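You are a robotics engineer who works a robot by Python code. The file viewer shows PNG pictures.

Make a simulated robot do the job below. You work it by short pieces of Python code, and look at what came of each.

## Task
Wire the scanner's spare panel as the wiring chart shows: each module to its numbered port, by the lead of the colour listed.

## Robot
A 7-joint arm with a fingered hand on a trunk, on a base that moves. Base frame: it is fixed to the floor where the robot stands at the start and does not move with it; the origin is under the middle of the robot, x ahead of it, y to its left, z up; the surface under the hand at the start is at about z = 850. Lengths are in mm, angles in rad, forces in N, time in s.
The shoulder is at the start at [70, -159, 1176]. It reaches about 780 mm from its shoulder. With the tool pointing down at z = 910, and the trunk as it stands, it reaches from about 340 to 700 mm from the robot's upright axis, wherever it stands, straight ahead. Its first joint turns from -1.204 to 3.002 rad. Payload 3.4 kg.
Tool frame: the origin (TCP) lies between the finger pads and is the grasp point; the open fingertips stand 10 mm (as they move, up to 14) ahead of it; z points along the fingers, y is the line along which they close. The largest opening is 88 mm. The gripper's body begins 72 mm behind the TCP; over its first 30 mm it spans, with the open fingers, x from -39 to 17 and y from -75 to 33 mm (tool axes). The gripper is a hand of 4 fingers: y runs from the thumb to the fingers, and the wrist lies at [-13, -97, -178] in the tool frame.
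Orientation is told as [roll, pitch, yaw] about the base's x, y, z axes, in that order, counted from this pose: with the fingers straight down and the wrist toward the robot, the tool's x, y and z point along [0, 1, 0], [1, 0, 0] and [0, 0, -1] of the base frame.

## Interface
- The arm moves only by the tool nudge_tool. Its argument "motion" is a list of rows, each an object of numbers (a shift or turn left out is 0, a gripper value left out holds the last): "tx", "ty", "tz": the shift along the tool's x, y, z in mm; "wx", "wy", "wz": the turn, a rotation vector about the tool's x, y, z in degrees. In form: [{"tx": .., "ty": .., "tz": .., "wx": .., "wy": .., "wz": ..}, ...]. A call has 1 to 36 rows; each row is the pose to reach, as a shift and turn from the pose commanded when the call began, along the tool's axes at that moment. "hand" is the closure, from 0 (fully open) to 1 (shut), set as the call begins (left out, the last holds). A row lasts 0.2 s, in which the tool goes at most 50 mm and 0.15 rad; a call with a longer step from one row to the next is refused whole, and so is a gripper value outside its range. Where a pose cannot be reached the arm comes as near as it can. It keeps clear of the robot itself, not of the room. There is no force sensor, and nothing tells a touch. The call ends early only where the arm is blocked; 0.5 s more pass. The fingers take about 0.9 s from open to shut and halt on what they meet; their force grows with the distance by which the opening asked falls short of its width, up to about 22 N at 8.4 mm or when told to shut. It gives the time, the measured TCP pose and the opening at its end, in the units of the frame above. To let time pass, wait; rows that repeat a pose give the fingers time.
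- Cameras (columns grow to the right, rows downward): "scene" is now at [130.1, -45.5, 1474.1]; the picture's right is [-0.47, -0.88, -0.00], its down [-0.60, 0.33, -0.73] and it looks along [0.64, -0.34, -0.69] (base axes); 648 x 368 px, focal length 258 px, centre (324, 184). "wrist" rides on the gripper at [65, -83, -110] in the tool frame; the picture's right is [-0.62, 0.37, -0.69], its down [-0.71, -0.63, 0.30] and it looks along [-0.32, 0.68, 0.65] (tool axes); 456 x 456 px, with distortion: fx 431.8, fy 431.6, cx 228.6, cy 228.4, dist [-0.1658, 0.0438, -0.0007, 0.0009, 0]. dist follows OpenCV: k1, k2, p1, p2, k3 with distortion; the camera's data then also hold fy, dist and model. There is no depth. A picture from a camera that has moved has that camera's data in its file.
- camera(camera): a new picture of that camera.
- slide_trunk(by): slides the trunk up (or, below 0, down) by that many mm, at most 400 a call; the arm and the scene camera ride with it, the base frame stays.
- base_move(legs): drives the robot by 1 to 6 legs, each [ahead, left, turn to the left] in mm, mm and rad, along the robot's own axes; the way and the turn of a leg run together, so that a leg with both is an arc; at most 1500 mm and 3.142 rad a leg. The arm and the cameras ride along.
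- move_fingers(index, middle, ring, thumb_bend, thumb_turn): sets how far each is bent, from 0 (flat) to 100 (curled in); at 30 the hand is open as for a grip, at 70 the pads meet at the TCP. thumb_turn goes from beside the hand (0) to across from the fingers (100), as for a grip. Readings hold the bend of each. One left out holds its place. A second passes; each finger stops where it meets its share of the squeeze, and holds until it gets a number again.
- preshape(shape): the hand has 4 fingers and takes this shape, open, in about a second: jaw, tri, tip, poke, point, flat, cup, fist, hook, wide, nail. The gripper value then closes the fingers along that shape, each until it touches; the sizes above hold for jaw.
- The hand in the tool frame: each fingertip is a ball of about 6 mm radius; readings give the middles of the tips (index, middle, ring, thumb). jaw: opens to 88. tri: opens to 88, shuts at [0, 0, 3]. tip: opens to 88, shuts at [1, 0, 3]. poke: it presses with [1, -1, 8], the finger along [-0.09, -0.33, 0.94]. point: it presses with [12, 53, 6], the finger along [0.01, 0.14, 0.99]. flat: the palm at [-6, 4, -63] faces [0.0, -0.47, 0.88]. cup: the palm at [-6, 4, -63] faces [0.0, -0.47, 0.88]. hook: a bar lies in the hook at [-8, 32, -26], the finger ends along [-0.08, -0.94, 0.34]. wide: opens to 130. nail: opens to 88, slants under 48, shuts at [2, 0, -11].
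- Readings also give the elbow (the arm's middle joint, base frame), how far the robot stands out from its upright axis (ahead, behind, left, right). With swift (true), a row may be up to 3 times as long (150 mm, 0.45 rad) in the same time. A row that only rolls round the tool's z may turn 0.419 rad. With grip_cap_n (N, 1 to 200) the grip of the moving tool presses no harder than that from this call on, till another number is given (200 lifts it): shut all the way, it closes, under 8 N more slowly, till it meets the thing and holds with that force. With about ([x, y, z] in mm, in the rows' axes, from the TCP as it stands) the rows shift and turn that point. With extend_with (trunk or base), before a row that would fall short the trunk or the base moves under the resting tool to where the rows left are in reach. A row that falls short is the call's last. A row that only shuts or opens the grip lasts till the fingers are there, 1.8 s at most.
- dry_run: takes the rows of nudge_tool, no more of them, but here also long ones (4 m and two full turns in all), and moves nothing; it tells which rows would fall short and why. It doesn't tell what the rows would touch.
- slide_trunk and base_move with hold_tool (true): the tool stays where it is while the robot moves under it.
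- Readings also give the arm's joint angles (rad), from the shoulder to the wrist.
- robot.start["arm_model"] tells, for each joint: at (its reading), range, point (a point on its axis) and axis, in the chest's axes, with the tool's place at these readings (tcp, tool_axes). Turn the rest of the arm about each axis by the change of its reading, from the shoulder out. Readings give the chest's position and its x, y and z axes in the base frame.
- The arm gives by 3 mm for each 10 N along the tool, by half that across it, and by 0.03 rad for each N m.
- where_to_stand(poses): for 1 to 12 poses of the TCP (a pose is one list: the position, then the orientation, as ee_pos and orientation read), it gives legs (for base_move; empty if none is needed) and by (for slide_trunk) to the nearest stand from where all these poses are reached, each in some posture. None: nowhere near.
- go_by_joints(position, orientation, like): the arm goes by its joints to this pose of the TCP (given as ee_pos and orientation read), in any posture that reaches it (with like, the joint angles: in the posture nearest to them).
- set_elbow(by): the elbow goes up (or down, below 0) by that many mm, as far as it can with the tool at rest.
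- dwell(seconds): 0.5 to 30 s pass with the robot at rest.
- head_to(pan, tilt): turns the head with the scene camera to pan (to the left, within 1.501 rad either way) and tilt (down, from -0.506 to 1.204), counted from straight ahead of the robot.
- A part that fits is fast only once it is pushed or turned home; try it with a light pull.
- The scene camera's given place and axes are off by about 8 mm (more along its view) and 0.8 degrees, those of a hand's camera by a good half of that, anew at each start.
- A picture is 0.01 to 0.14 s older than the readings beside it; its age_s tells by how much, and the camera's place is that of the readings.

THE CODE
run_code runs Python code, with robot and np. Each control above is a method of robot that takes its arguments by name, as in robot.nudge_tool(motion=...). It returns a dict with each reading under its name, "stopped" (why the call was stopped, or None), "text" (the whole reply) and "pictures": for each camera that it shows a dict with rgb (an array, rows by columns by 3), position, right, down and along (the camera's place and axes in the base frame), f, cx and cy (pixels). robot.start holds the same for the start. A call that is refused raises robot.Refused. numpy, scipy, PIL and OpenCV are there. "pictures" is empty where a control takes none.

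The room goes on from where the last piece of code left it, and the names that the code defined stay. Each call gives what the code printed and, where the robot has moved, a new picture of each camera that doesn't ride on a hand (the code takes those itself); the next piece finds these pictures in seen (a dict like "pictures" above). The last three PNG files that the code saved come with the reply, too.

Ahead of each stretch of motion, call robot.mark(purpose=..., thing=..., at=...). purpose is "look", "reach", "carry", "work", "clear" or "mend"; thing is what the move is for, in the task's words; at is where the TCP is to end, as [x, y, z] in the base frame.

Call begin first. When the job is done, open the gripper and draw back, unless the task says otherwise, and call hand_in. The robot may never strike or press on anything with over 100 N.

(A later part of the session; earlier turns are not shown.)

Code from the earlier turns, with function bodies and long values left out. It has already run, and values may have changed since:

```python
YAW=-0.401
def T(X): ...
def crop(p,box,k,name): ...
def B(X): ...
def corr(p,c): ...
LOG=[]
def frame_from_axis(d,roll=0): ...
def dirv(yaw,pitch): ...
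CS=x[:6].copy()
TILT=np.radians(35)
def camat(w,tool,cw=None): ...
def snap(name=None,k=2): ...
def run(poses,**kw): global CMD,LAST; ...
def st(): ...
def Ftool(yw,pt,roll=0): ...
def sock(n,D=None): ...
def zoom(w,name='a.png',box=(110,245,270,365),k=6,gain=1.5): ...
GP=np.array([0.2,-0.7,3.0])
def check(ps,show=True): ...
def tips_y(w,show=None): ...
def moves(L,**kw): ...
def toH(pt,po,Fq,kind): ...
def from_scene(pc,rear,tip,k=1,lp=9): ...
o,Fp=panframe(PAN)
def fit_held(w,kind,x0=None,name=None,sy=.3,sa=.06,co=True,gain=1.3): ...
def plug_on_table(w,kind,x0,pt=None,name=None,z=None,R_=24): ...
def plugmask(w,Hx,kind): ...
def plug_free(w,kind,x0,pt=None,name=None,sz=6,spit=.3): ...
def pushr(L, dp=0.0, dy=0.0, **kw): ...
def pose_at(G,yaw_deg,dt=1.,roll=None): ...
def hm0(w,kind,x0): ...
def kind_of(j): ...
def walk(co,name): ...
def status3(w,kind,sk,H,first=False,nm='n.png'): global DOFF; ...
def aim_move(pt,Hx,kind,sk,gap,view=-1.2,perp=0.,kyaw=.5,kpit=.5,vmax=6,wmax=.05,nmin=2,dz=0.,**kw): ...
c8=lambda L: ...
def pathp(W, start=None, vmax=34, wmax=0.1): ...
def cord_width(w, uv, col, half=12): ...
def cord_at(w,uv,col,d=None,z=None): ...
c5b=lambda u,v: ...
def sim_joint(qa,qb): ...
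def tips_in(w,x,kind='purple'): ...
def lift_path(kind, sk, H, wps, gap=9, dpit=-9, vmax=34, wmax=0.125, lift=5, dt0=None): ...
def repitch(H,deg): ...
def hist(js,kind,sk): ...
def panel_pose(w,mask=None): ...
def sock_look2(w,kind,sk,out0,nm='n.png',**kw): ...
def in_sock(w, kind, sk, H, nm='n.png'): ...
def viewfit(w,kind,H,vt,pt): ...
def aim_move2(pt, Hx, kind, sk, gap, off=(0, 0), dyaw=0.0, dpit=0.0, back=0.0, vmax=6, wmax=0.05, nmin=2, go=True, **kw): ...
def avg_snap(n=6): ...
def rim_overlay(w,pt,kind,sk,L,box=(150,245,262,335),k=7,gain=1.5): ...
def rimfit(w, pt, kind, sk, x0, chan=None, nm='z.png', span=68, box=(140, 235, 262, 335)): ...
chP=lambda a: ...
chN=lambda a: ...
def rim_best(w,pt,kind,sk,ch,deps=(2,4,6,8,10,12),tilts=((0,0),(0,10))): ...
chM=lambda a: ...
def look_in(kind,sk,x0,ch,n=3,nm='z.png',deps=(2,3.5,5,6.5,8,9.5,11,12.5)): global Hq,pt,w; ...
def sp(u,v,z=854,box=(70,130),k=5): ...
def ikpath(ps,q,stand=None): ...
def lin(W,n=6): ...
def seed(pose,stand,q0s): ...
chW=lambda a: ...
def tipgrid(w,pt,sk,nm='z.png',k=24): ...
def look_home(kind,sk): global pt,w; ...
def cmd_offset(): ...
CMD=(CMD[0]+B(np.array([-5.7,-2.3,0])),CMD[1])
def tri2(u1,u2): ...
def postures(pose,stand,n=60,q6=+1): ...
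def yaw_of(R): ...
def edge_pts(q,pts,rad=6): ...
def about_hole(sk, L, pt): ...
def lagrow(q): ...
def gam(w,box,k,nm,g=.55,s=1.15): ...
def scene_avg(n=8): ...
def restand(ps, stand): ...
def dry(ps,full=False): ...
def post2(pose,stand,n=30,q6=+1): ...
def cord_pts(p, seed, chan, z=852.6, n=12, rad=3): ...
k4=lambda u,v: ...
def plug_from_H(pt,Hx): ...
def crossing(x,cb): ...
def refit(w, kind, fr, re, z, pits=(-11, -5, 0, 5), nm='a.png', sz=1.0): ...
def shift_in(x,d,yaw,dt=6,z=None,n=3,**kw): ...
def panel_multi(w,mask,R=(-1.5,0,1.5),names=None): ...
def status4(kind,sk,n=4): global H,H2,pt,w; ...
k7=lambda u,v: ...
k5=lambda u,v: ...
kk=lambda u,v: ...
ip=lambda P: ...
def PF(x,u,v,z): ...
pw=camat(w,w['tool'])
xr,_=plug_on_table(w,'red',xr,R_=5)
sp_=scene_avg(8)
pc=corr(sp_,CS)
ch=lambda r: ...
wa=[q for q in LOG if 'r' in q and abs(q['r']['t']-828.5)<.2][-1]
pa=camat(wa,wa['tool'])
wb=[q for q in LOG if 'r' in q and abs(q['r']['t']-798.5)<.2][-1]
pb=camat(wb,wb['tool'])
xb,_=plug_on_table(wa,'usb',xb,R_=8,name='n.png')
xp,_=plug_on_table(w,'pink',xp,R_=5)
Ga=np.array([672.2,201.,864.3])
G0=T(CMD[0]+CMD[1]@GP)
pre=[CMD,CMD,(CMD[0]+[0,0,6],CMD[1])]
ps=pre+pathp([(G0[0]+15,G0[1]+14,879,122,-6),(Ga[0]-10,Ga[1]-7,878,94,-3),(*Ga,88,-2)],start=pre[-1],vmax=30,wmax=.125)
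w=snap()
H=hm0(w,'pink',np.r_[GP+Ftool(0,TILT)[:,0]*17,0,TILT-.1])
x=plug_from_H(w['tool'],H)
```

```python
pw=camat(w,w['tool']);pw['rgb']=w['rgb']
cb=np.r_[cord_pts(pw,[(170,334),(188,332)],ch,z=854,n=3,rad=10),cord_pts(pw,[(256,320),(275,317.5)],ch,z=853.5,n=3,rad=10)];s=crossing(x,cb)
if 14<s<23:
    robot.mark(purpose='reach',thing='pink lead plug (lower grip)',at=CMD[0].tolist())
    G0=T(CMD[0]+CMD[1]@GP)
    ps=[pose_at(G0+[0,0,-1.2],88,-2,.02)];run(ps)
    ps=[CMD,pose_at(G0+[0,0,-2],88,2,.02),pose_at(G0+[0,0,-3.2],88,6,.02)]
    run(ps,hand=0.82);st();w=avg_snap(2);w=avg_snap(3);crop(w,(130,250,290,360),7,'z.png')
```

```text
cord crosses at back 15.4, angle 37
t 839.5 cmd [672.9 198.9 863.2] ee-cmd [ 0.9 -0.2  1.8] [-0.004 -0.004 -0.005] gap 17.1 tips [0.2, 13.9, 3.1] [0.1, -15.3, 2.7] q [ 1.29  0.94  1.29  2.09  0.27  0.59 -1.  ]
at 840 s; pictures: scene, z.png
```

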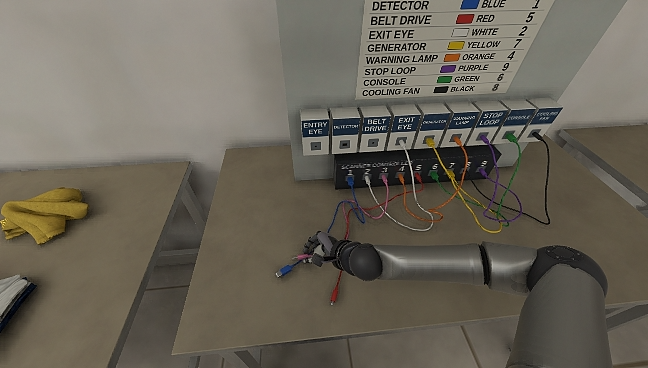

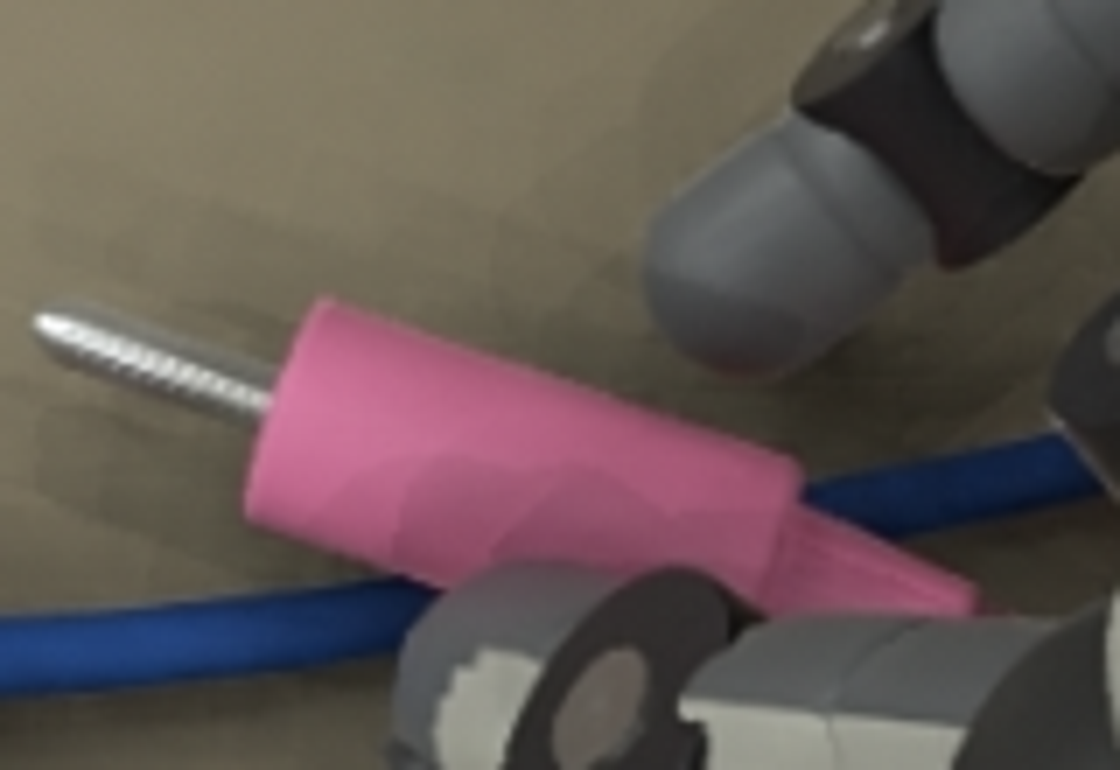

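```python
x=refit(w,'pink',(130+290/7,250+408/7),(130+775/7,250+560/7),860.6,pits=(-10,-5,0,5));tips_in(w,x,'pink')
pw=camat(w,w['tool']);pw['rgb']=w['rgb']
cb=np.r_[cord_pts(pw,[(165,340),(182,338.5)],ch,z=853,n=3,rad=10),cord_pts(pw,[(262,319.5),(275,317.5)],ch,z=852.6,n=3,rad=10)];s=crossing(x,cb)
```

```text
plug [670.  219.4 859.5] yaw,pitch [92.8  1.3] sd [0.3 0.1 0.5] [0.6 0.9] n 58 med 0.13
plug [669.7 219.3 860.1] yaw,pitch [92.7  1.3] sd [0.3 0.1 0.5] [0.6 0.9] n 59 med 0.13
plug [669.1 219.  861. ] yaw,pitch [92.2  0.8] sd [0.3 0.1 0.5] [0.5 0.9] n 59 med 0.15
plug [668.6 219.  861.8] yaw,pitch [93.6  3.1] sd [0.3 0.1 0.5] [0.7 1.1] n 56 med 0.15
plug [669.2 219.  860.9] yaw,pitch [92.3  0.9] sd [0.3 0.1 0.5] [0.6 0.9] n 59 med 0.15
I [-19.1 -17.6   0.8] T [-18.1  12.3   2.2] uI 15.47 uT -9.39 SUM 6.09 tips z 861.4 862.8
cord crosses at back 14.3, angle 36
at 840 s; pictures: a.png
```

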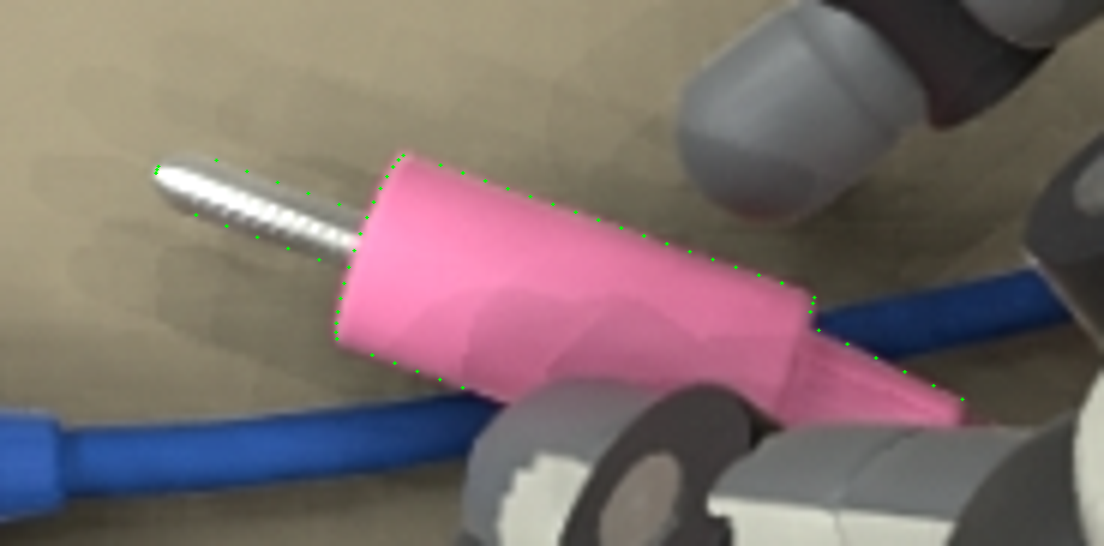

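```python
shift_in(x,(.5,2.9,0),91,z=858.9);st()
w=avg_snap(3);x,med=plug_free(w,'pink',x,name='a.png',sz=1.);tips_in(w,x,'pink')
```

```text
G [669.3 201.4 858.9]
t 840.7 cmd [670.1 199.3 861. ] ee-cmd [-0.   1.2 -0.1] [-0.003 -0.002 -0.002] gap 16.3 tips [0.6, 13.0, 3.1] [0.1, -15.3, 2.7] q [ 1.31  0.94  1.26  2.08  0.29  0.53 -1.04]
plug [669.5 219.1 861.1] yaw,pitch [92.4  1. ] sd [0.3 0.1 0.4] [0.6 0.8] n 55 med 0.13
I [-17.3 -13.4  -2.4] T [-18.   15.9  -0.9] uI 10.04 uT -13.90 SUM -3.86 tips z 858.4 859.8
at 841 s; pictures: scene, a.png
```

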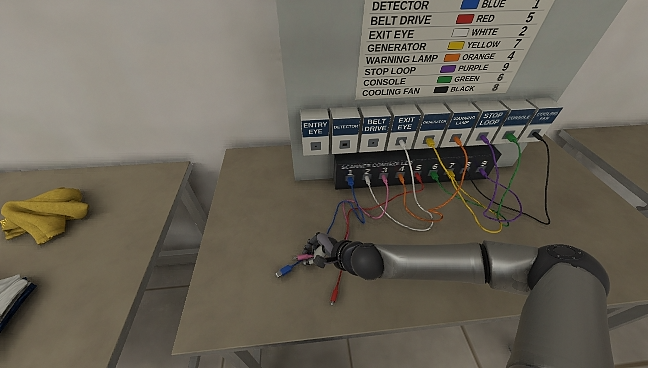

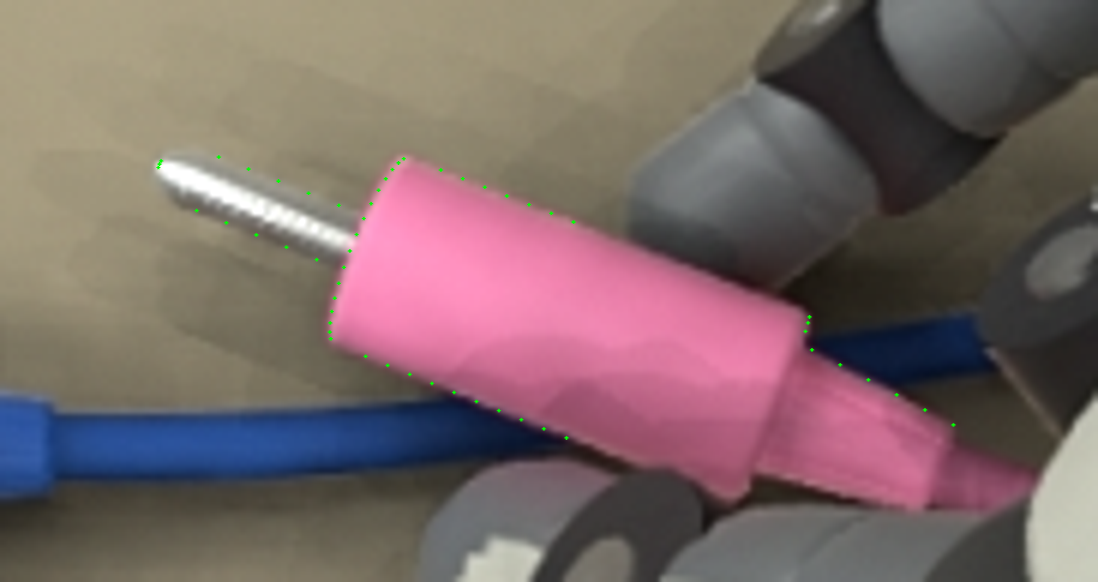

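```python
shift_in(x,(0,-1.2,1.0),91.5,n=2,hand=0.865);st()
w=avg_snap(3);x,med=plug_free(w,'pink',x,name='a.png',sz=1.);tips_in(w,x,'pink')
```

```text
G [670.5 201.4 859.9]
t 841.8 cmd [671.3 199.3 862. ] ee-cmd [-0.6  1.3  2.3] [-0.002 -0.003 -0.002] gap 11.8 tips [1.0, 10.0, 2.6] [0.5, -10.1, 2.3] q [ 1.33  0.93  1.25  2.07  0.31  0.52 -1.05]
plug [668.8 218.9 862.9] yaw,pitch [94.3  0.7] sd [0.3 0.1 0.5] [0.6 0.9] n 50 med 0.12
I [-17.2 -12.5  -2.2] T [-17.8  10.1  -1. ] uI 9.32 uT -9.02 SUM 0.30 tips z 860.4 861.7
at 842 s; pictures: scene, a.png
```

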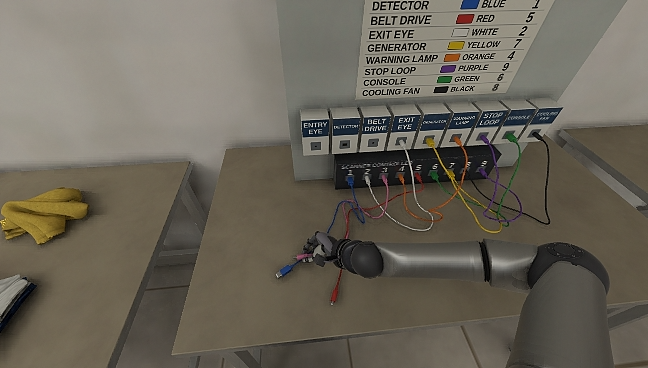

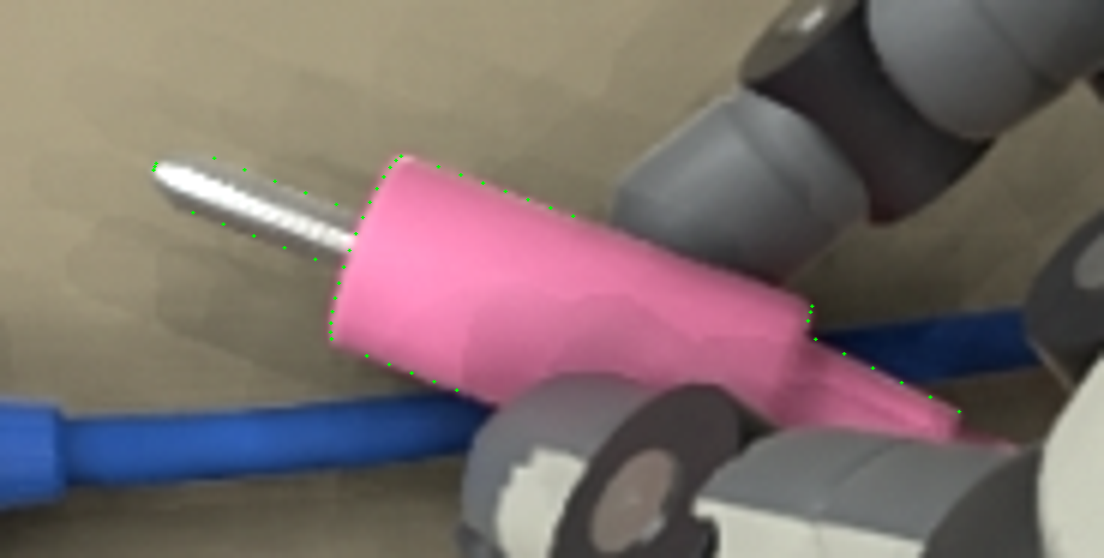

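```python
shift_in(x,(0,0,-1.0),92,n=2,hand=0.83)
w=avg_snap(2);x,med=plug_free(w,'pink',x,sz=1.);tips_in(w,x,'pink')
run([CMD]*2,hand=0.945);st()
w=avg_snap(3);H=hm0(w,'pink',toH(w['tool'],B(x[:3]),frame_from_axis(dirv(YAW+x[3],x[4])),'pink'));fit_held(w,'pink',H,name='a.png',co=False)
```

```text
G [670.5 201.4 858.9]
plug [668.3 218.6 862.2] yaw,pitch [95.4  2.3] sd [0.3 0.1 0.5] [0.6 0.9] n 48 med 0.12
I [-17.3 -13.9  -2.2] T [-17.6  11.7  -0.9] uI 10.50 uT -10.38 SUM 0.12 tips z 859.3 860.6
t 844.0 cmd [671.3 199.3 861. ] ee-cmd [-0.4 -0.   2. ] [ 0.001 -0.003  0.   ] gap 10.3 tips [0.7, 10.0, 2.8] [0.6, -8.8, 1.6] q [ 1.33  0.94  1.24  2.07  0.31  0.5  -1.06]
t 844.0 SUM -0.07 diff 16.80 span 20.6 mid [-17.8  -0.3  -0.5] ang [-5.6  3.4] I [ 0.9 11.2  3.8] T [-0.5 -9.4  1.5]
held [14.41 -1.21 13.16] yaw,pitch(,roll) [-5.8  3.2] mid in plug [-17.8  -0.3  -0.5] span 20.6 n 49 med 0.13
at 844 s; pictures: scene, a.png
```

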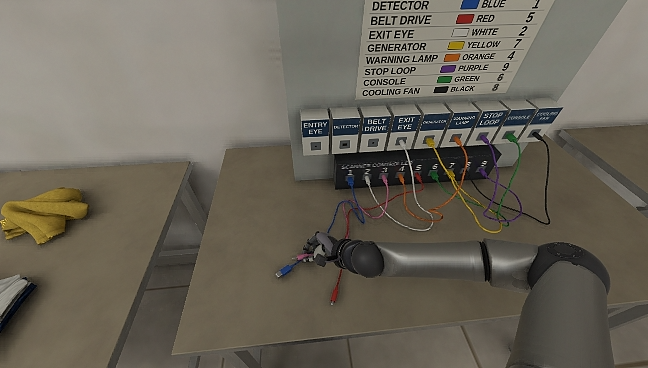

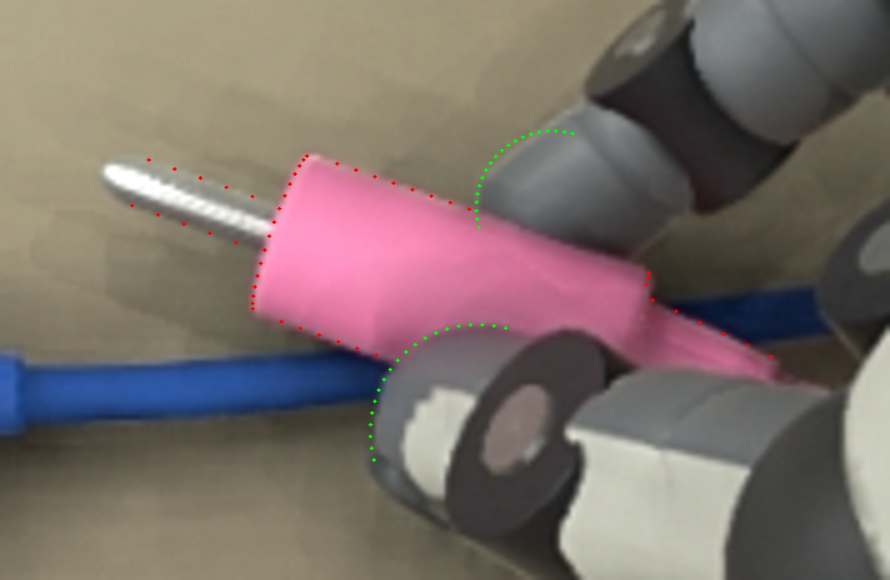

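```python
shift_in(x,(0,0,-1.0),96.5,n=3,hand=0.82)
w=avg_snap(2);x,med=plug_free(w,'pink',x,sz=1.,name='a.png');tips_in(w,x,'pink');st()
```

```text
G [670.5 201.4 857.9]
plug [668.8 219.1 862.1] yaw,pitch [96.1  2.4] sd [0.3 0.1 0.5] [0.6 0.9] n 52 med 0.12
I [-16.4 -14.   -3.3] T [-18.8  11.8  -1.9] uI 10.07 uT -11.04 SUM -0.97 tips z 858.1 859.4
t 845.4 cmd [671.5 199.4 860. ] ee-cmd [-0.   1.8  1.5] [-0.004 -0.    -0.001] gap 14.9 tips [1.4, 11.9, 3.4] [-0.2, -11.6, 2.0] q [ 1.4   0.92  1.17  2.03  0.39  0.4  -1.14]
at 845 s; pictures: scene, a.png
```

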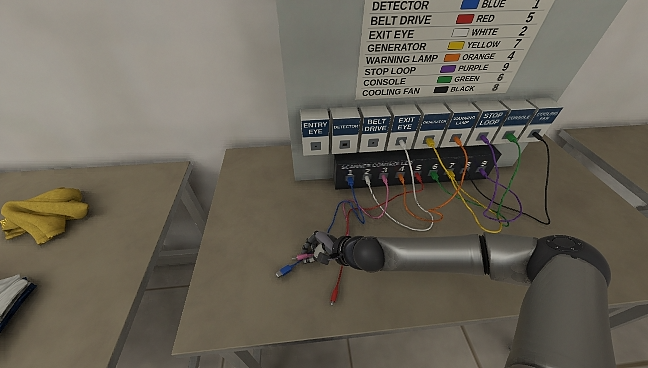

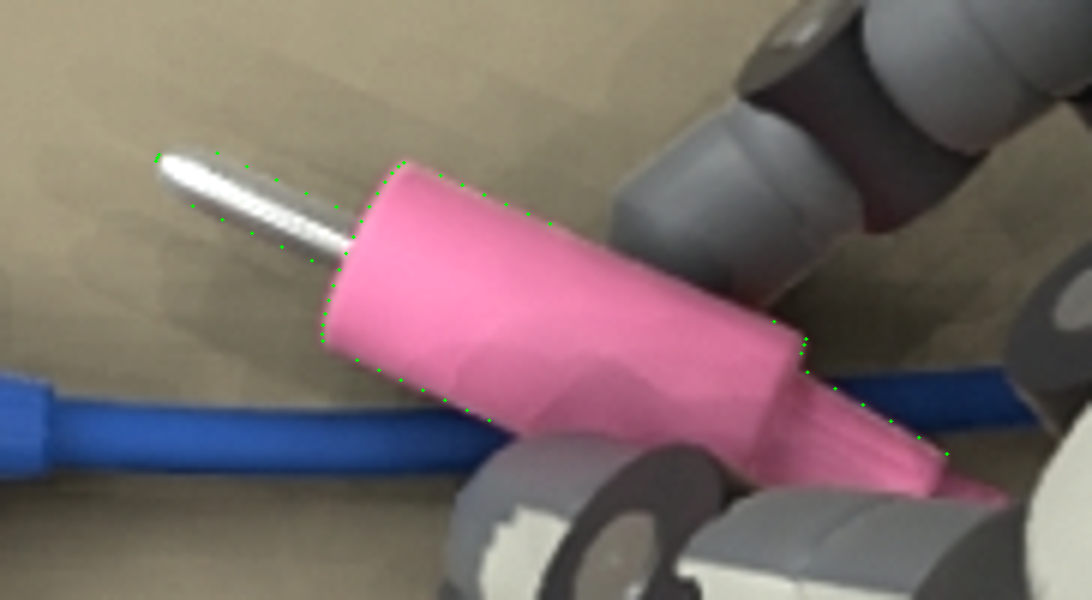

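```python
run([CMD]*2,hand=0.945);st()
w=avg_snap(3);H=hm0(w,'pink',toH(w['tool'],B(x[:3]),frame_from_axis(dirv(YAW+x[3],x[4])),'pink'));fit_held(w,'pink',H,name='a.png',co=False)
sp_=scene_avg(6);gam(sp_,(260,150,470,320),7,'s.png',g=.8,s=1.3)
```

```text
t 846.5 cmd [671.5 199.4 860. ] ee-cmd [0.1 1.8 1.6] [-0.003 -0.001 -0.001] gap 11.6 tips [0.9, 9.8, 2.7] [0.2, -8.9, 1.2] q [ 1.4   0.92  1.17  2.03  0.39  0.4  -1.14]
t 846.5 SUM -1.50 diff 16.91 span 20.9 mid [-18.   -0.5  -2.2] ang [-1.6  2.4] I [ 0.5 11.   3.5] T [-0.6 -9.9  1.5]
held [15.54 -0.49 11.62] yaw,pitch(,roll) [-1.7  2.3] mid in plug [-18.   -0.5  -2.1] span 20.9 n 52 med 0.19
at 846 s; pictures: scene, a.png, s.png
```

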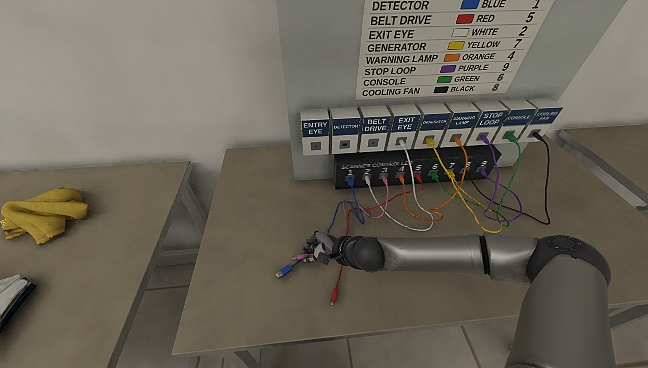

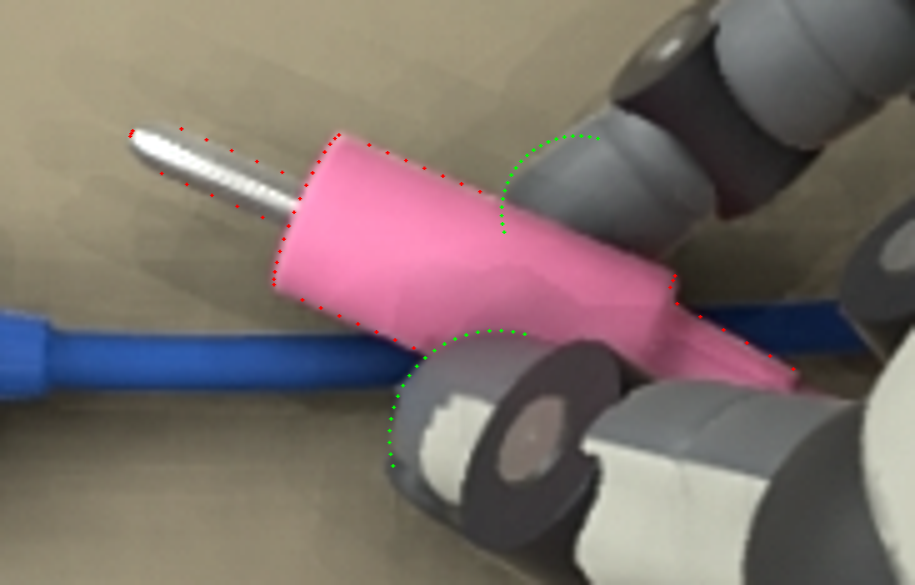

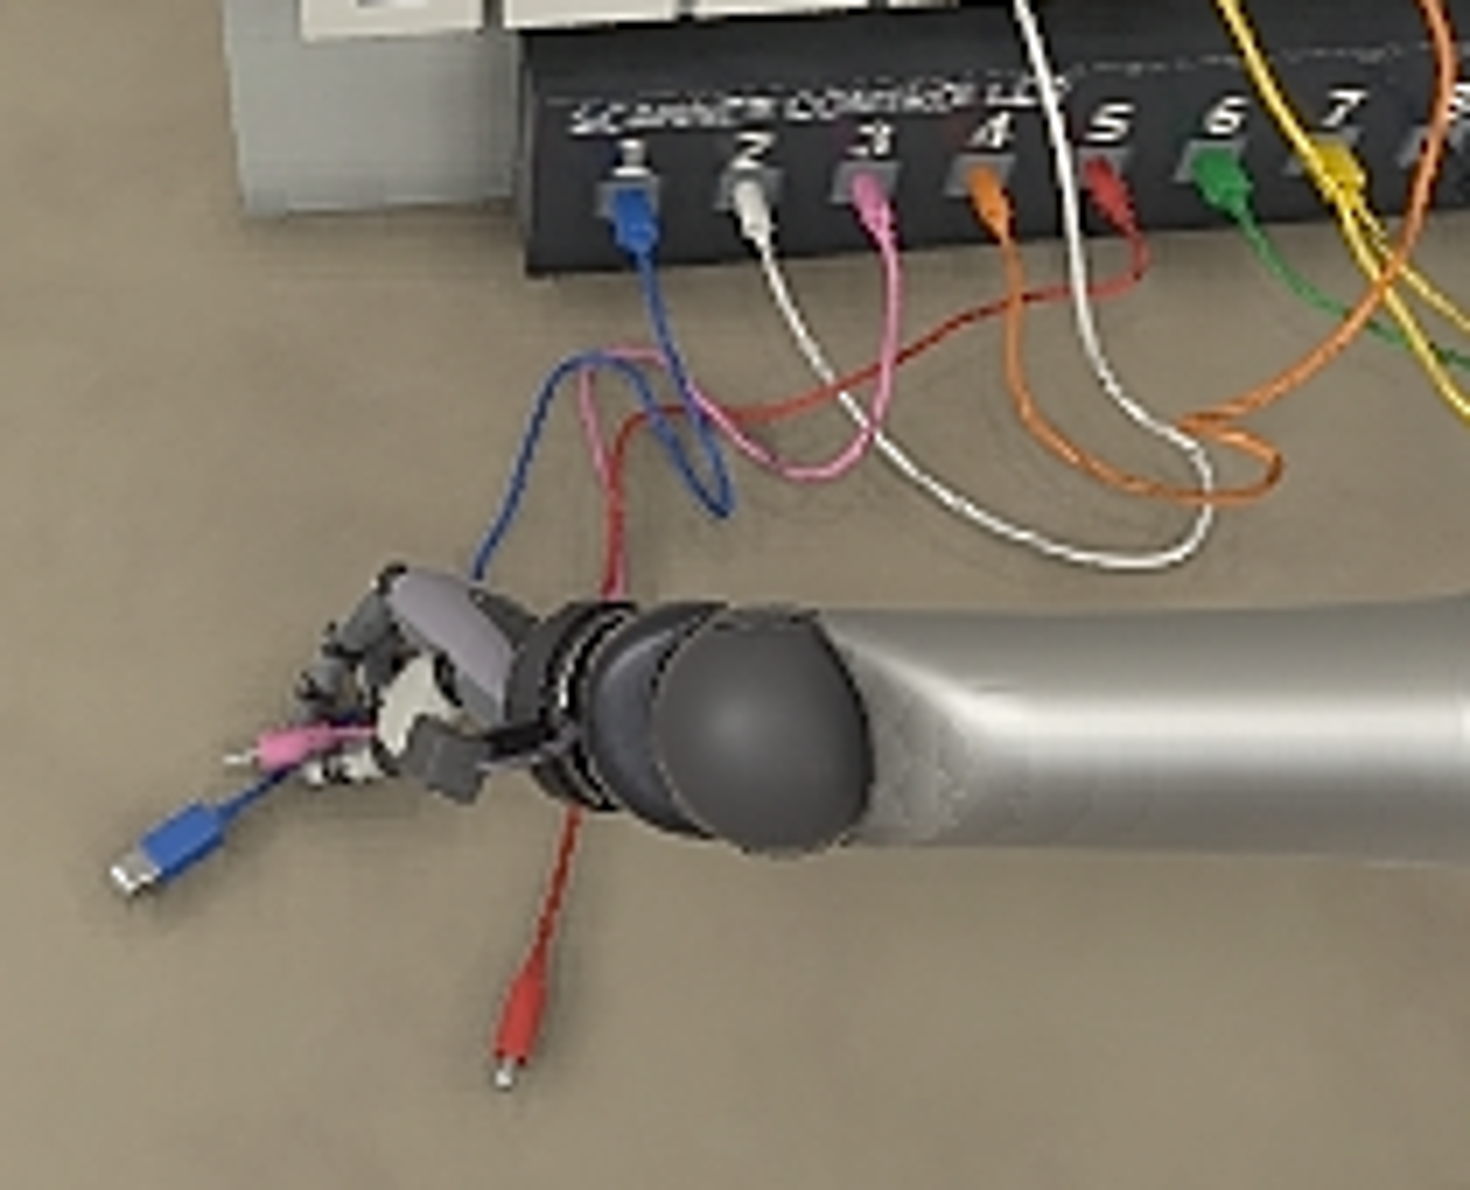

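```python
ps,Hc=lift_path('pink','m1',H,[(692,196,905,80),(748,180,978,44),(800,161,1022,12)],gap=9,dpit=-7)
ext=[(ps[-1][0]+Fp@[36,3,0],ps[-1][1])]
if check(ps+ext):
    robot.mark(purpose='carry',thing='pink lead plug to ENTRY EYE',at=ps[-1][0].tolist())
    run(ps);st();w=avg_snap(3);crop(w,(0,0,456,456),2,'a.png')
    H,pt,est,H2=status3(w,'pink','m1',Hc,first=True)
```

```text
end [ 864.8  153.2 1030.9] yaw -0.8 dt -4.6
19 rows; every row is in reach | model end q [ 1.63 -0.03  1.53  0.71  0.85  1.68 -0.68] margin 0.12
t 851.1 cmd [ 863.   152.5 1033.3] ee-cmd [0.4 1.1 0.1] [-0.003  0.002 -0.005] gap 10.2 tips [0.9, 9.8, 2.7] [1.1, -9.2, 2.3] q [ 1.71  0.12  1.4   1.06  1.02  1.77 -0.49]
t 851.1 SUM -0.82 span 20.3 back 18.7 Iy 11.2 Ty -9.1 | lag [0.5 2.  0.7] panel (252, 0.08)
  held: depth -8.3 view 3.18 perp -2.05 [4.1 3.8]  fit2: depth -8.5 view 4.03 perp -2.05 [5.  5.2] rb 6.05 med 0.14 -> view 4.82 (3.83 5.80)
  mid vs axis [-40.9   1.   -1.4] in hand [-5.4 -8.1] cam [-34.  83. 131.]
at 851 s; pictures: scene, a.png, n.png
```

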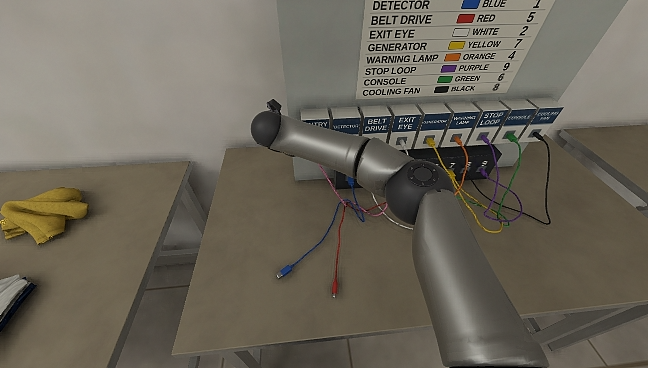

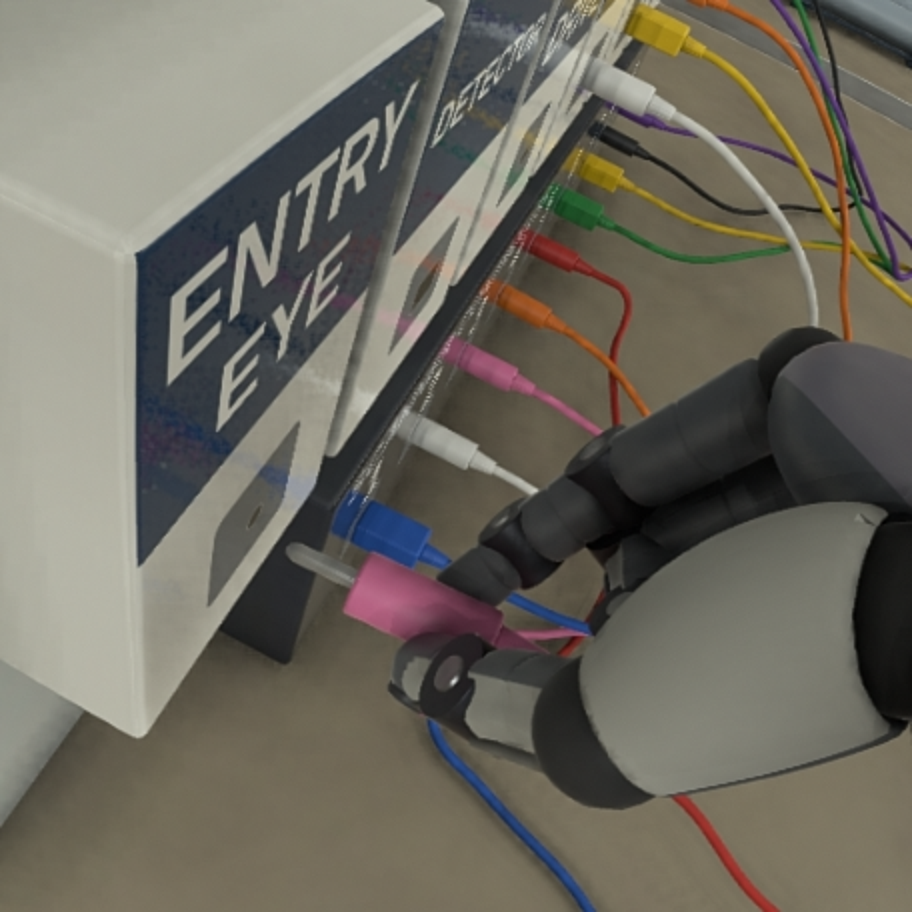

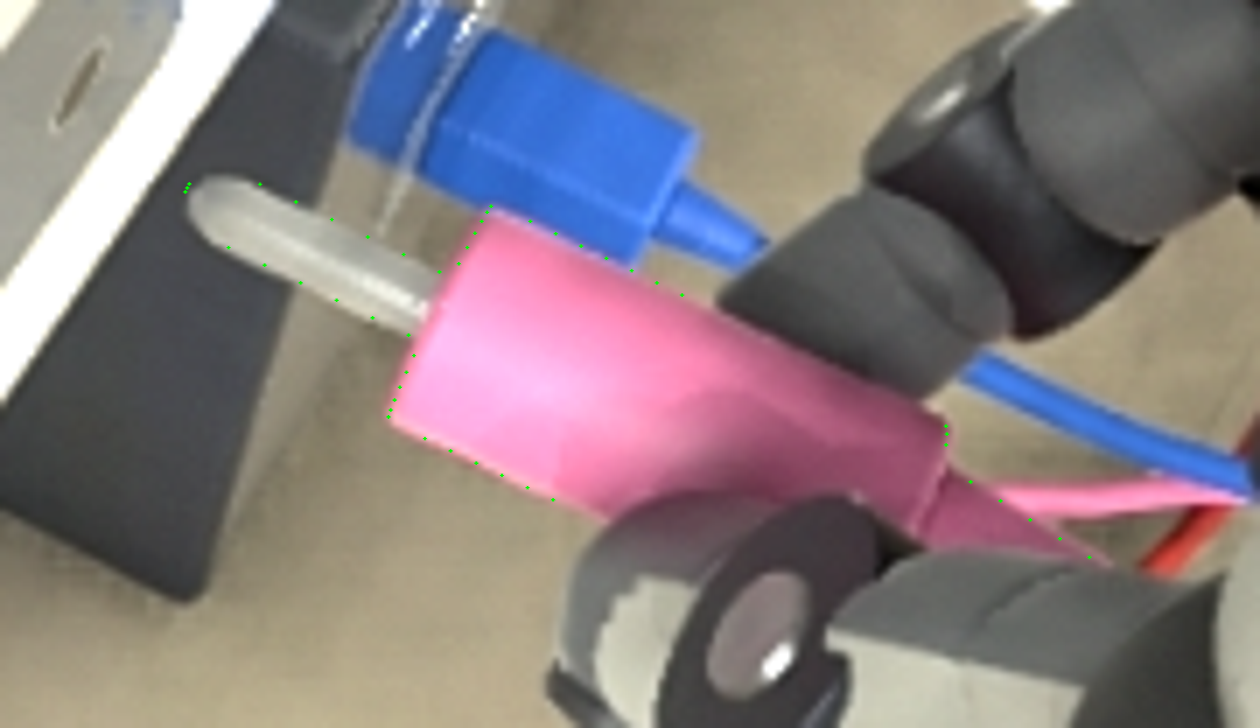

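```python
robot.mark(purpose='work',thing='pink lead plug into ENTRY EYE',at=B([896,152,1032]).tolist())
aim_move2(pt,(H+H2)/2,'pink','m1',1.5,off=(-.3,-.3),dyaw=-3,dpit=-2);st()
status4('pink','m1');tipgrid(w,pt,'m1')
```

```text
4 rows, tip shift [ 6.9 -3.9 -2.3] tcp [ 869.9  150.3 1032.3]
t 852.4 cmd [ 869.9  150.3 1032.3] ee-cmd [0.4 2.1 1.8] [ 0.003 -0.001 -0.005] gap 10.2 tips [0.9, 9.8, 2.7] [1.1, -9.2, 2.3] q [ 1.7   0.05  1.41  0.91  1.04  1.78 -0.54]
(236, 0.13) [0.4 1.9 2.1]; (233, 0.12) [0.3 2.2 2.3]; (232, 0.13) [0.4 1.6 1.7]; (233, 0.14) [0.4 1.5 1.7]; 
t 852.4 SUM -0.85 span 20.1 back 18.5 I [ 0.5 11.   3.5] T [-0.3 -9.1  1.6] | lag [0.4 1.9 2.1]
  held: depth -1.5 view -0.37 perp 0.73 [0.6 0.9]  fit2: depth -1.5 view -0.17 perp 0.75 [0.8 1.1] rb 6.06 med 0.15
  mid vs axis [-34.2  -1.1  -1.3] in hand [-4.8 -7.3] cam [-18.  80. 131.]
at 853 s; pictures: scene, n.png, z.png
```

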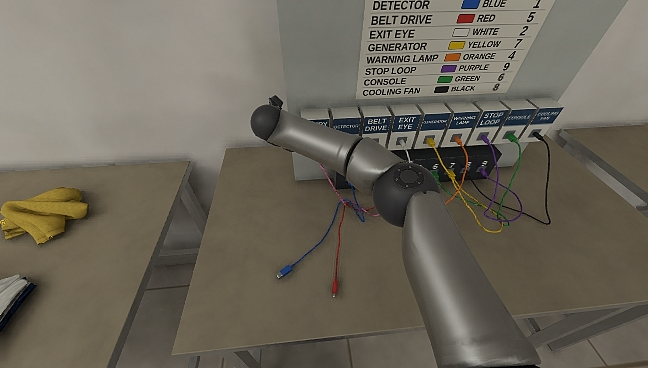

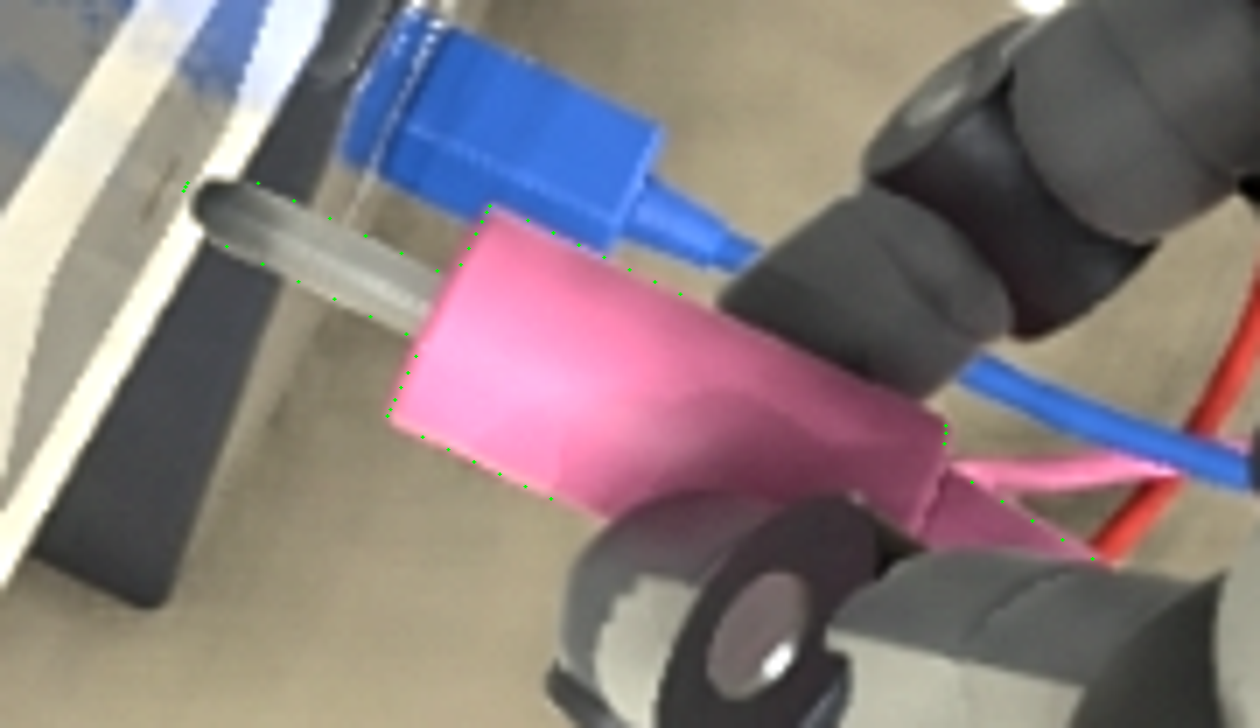

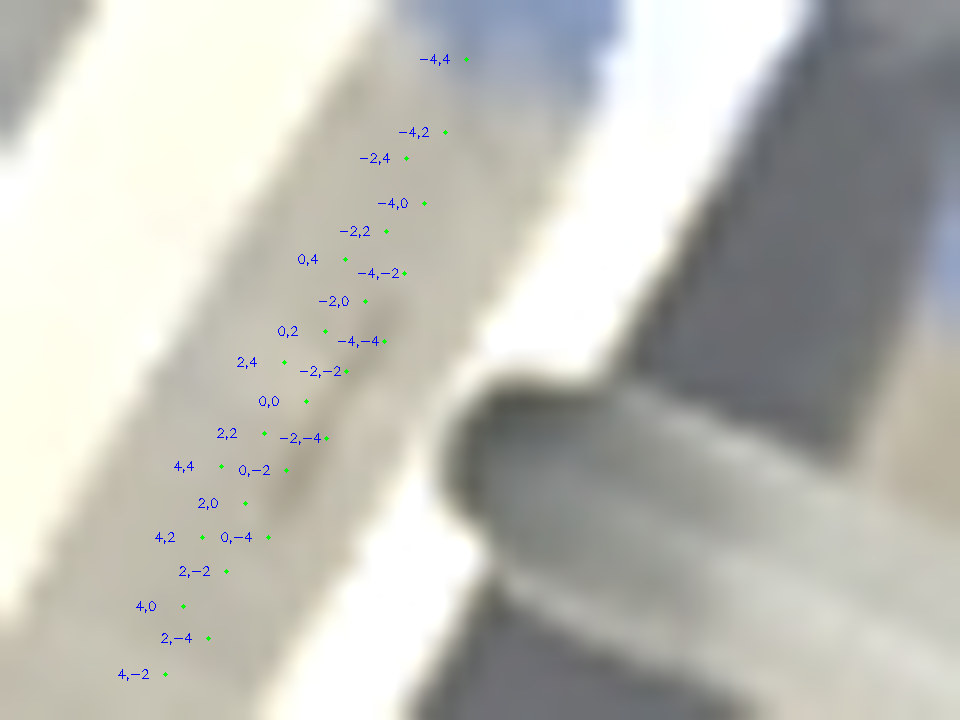

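```python
moves([(.7,1.0,-.2),(2.5,1.0,-.2),(5,1.0,-.2)]);st()
status4('pink','m1')
```

```text
t 853.5 cmd [ 874.9  151.3 1032.1] ee-cmd [-1.2  1.   1.5] [ 0.002 -0.002 -0.005] gap 10.2 tips [0.9, 9.8, 2.7] [1.1, -9.2, 2.3] q [ 1.7   0.03  1.4   0.87  1.04  1.76 -0.55]
(234, 0.17) [-0.4  1.   1. ]; (233, 0.17) [-0.4  1.1  1.2]; (233, 0.17) [-0.4  1.2  1.2]; (177, 0.31) [-2.4  3.2  1.5]; 
t 853.5 SUM -1.13 span 20.5 back 18.3 I [ 0.5 11.   3.5] T [-0.5 -9.5  1.5] | lag [-0.4  1.   1. ]
  held: depth 2.4 view -1.43 perp 0.29 [0.  1.1]  fit2: depth 2.4 view -1.14 perp 0.27 [0.3 0.9] rb 6.09 med 0.25
  mid vs axis [-30.1  -0.9  -2.5] in hand [-4.3 -7.4] cam [-14.  80. 130.]
at 853 s; pictures: scene, n.png
```

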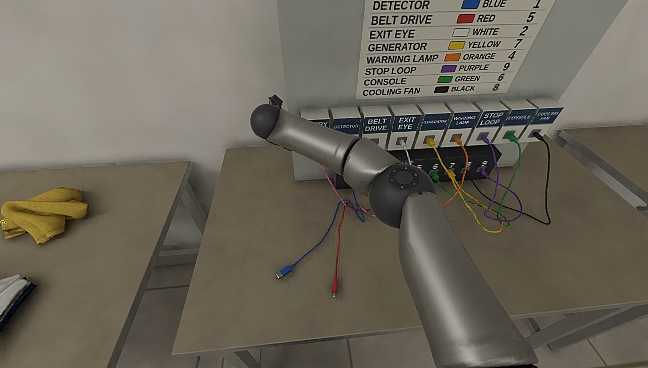

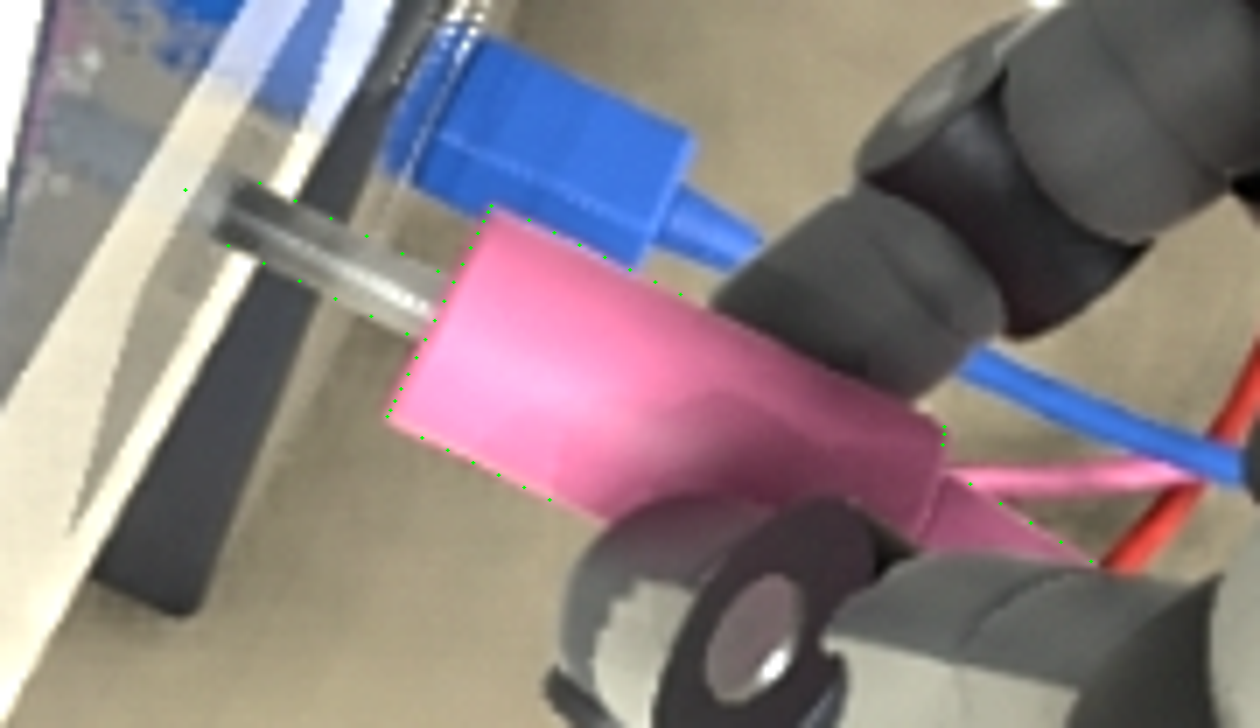

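```python
pushr([(2.5,.3,0),(5,.6,0),(7.5,1,0),(10,1.5,0)],dp=4,dy=1.5);st()
status4('pink','m1')
```

```text
t 854.8 cmd [ 884.9  152.8 1032.1] ee-cmd [-3.6 -0.   0.9] [-0.005  0.003 -0.004] gap 10.2 tips [0.9, 9.8, 2.7] [-1.5, -7.5, 1.0] q [ 1.7   0.05  1.38  0.91  1.    1.71 -0.52]
(266, 0.15) [-3.1  0.5  2.3]; (257, 0.14) [-3.   0.3  2.1]; (257, 0.14) [-3.   0.3  2. ]; (258, 0.15) [-3.1  0.4  2.2]; 
t 854.8 SUM -1.09 span 20.7 back 17.6 I [ 0.4 11.6  3.4] T [-1.6 -9.1  0.8] | lag [-3.1  0.5  2.3]
  held: depth 8.2 view 2.32 perp 0.17 [3.1 4.9]  fit2: depth 8.2 view 2.18 perp 0.18 [3.2 5. ] rb 6.07 med 0.10
  mid vs axis [-23.3  -0.3  -1.1] in hand [-5.9 -7.4] cam [-18.  82. 132.]
at 855 s; pictures: scene, n.png
```

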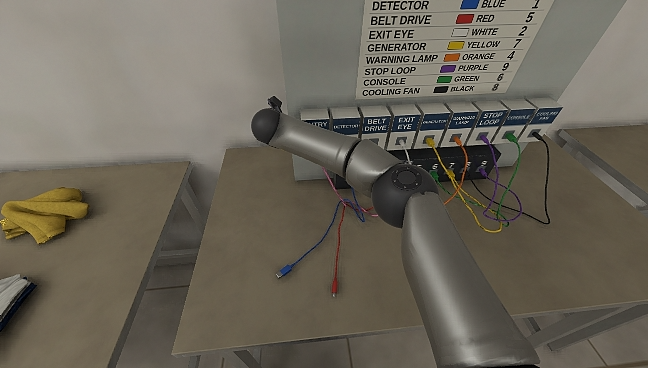

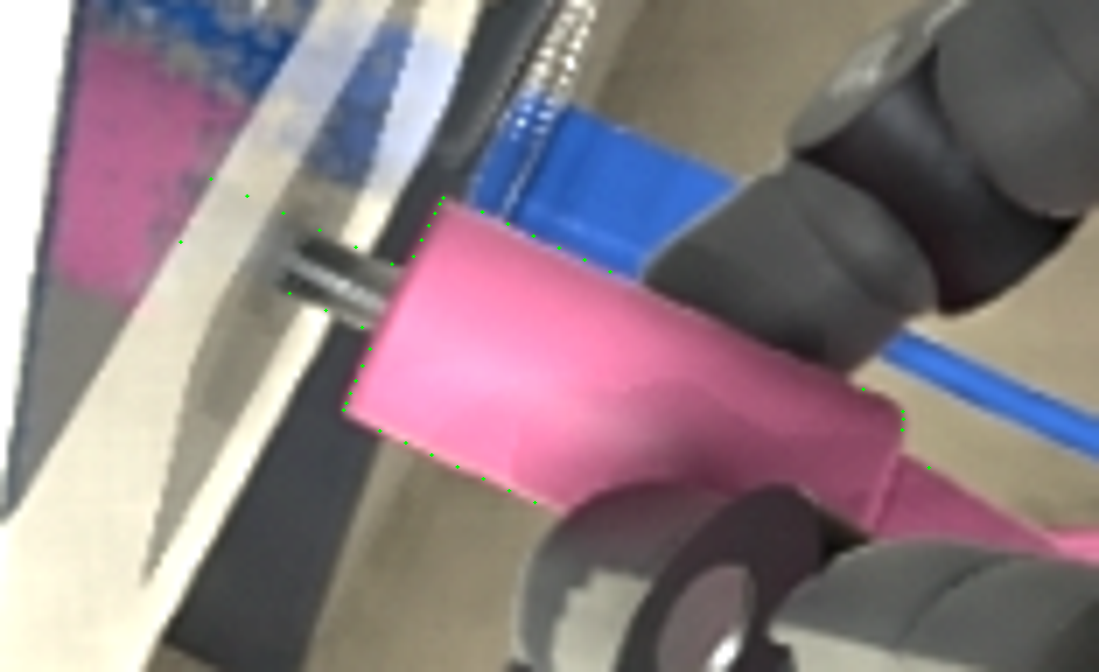

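```python
pushr([(3,.5,-.2),(6,1,-.4),(9,1.5,-.6),(11,1.9,-.7)],dp=1,hand=0.955);st()
w=avg_snap(4);gam(w,(150,255,290,365),8,'z.png',g=.7);a,b=tips_y(w);print(a.round(1),b.round(1));pt=panel_multi(w,plugmask(w,H,'pink'));print('mid',(Fp.T@(pt[0]+pt[1]@(a+b)/2-o)-sock('m1')).round(1))
```

```text
t 856.1 cmd [ 895.9  154.7 1031.4] ee-cmd [-7.9 -0.1  3. ] [ 0.001  0.004 -0.006] gap 9.6 tips [-0.2, 10.7, 2.9] [-2.8, -7.2, 1.6] q [ 1.69  0.01  1.38  0.83  0.99  1.68 -0.53]
[ 0.3 12.1  3.3] [-1.9 -8.1  0.6]
(251, 0.23) [-6.6 -1.1  2. ]; (254, 0.24) [-6.6 -1.   2.1]; (250, 0.24) [-6.6 -1.1  2. ]; (227, 0.29) [-3.7 -5.1  7.4]; 
mid [-16.1  -0.8  -2.1]
at 856 s; pictures: scene, z.png
```

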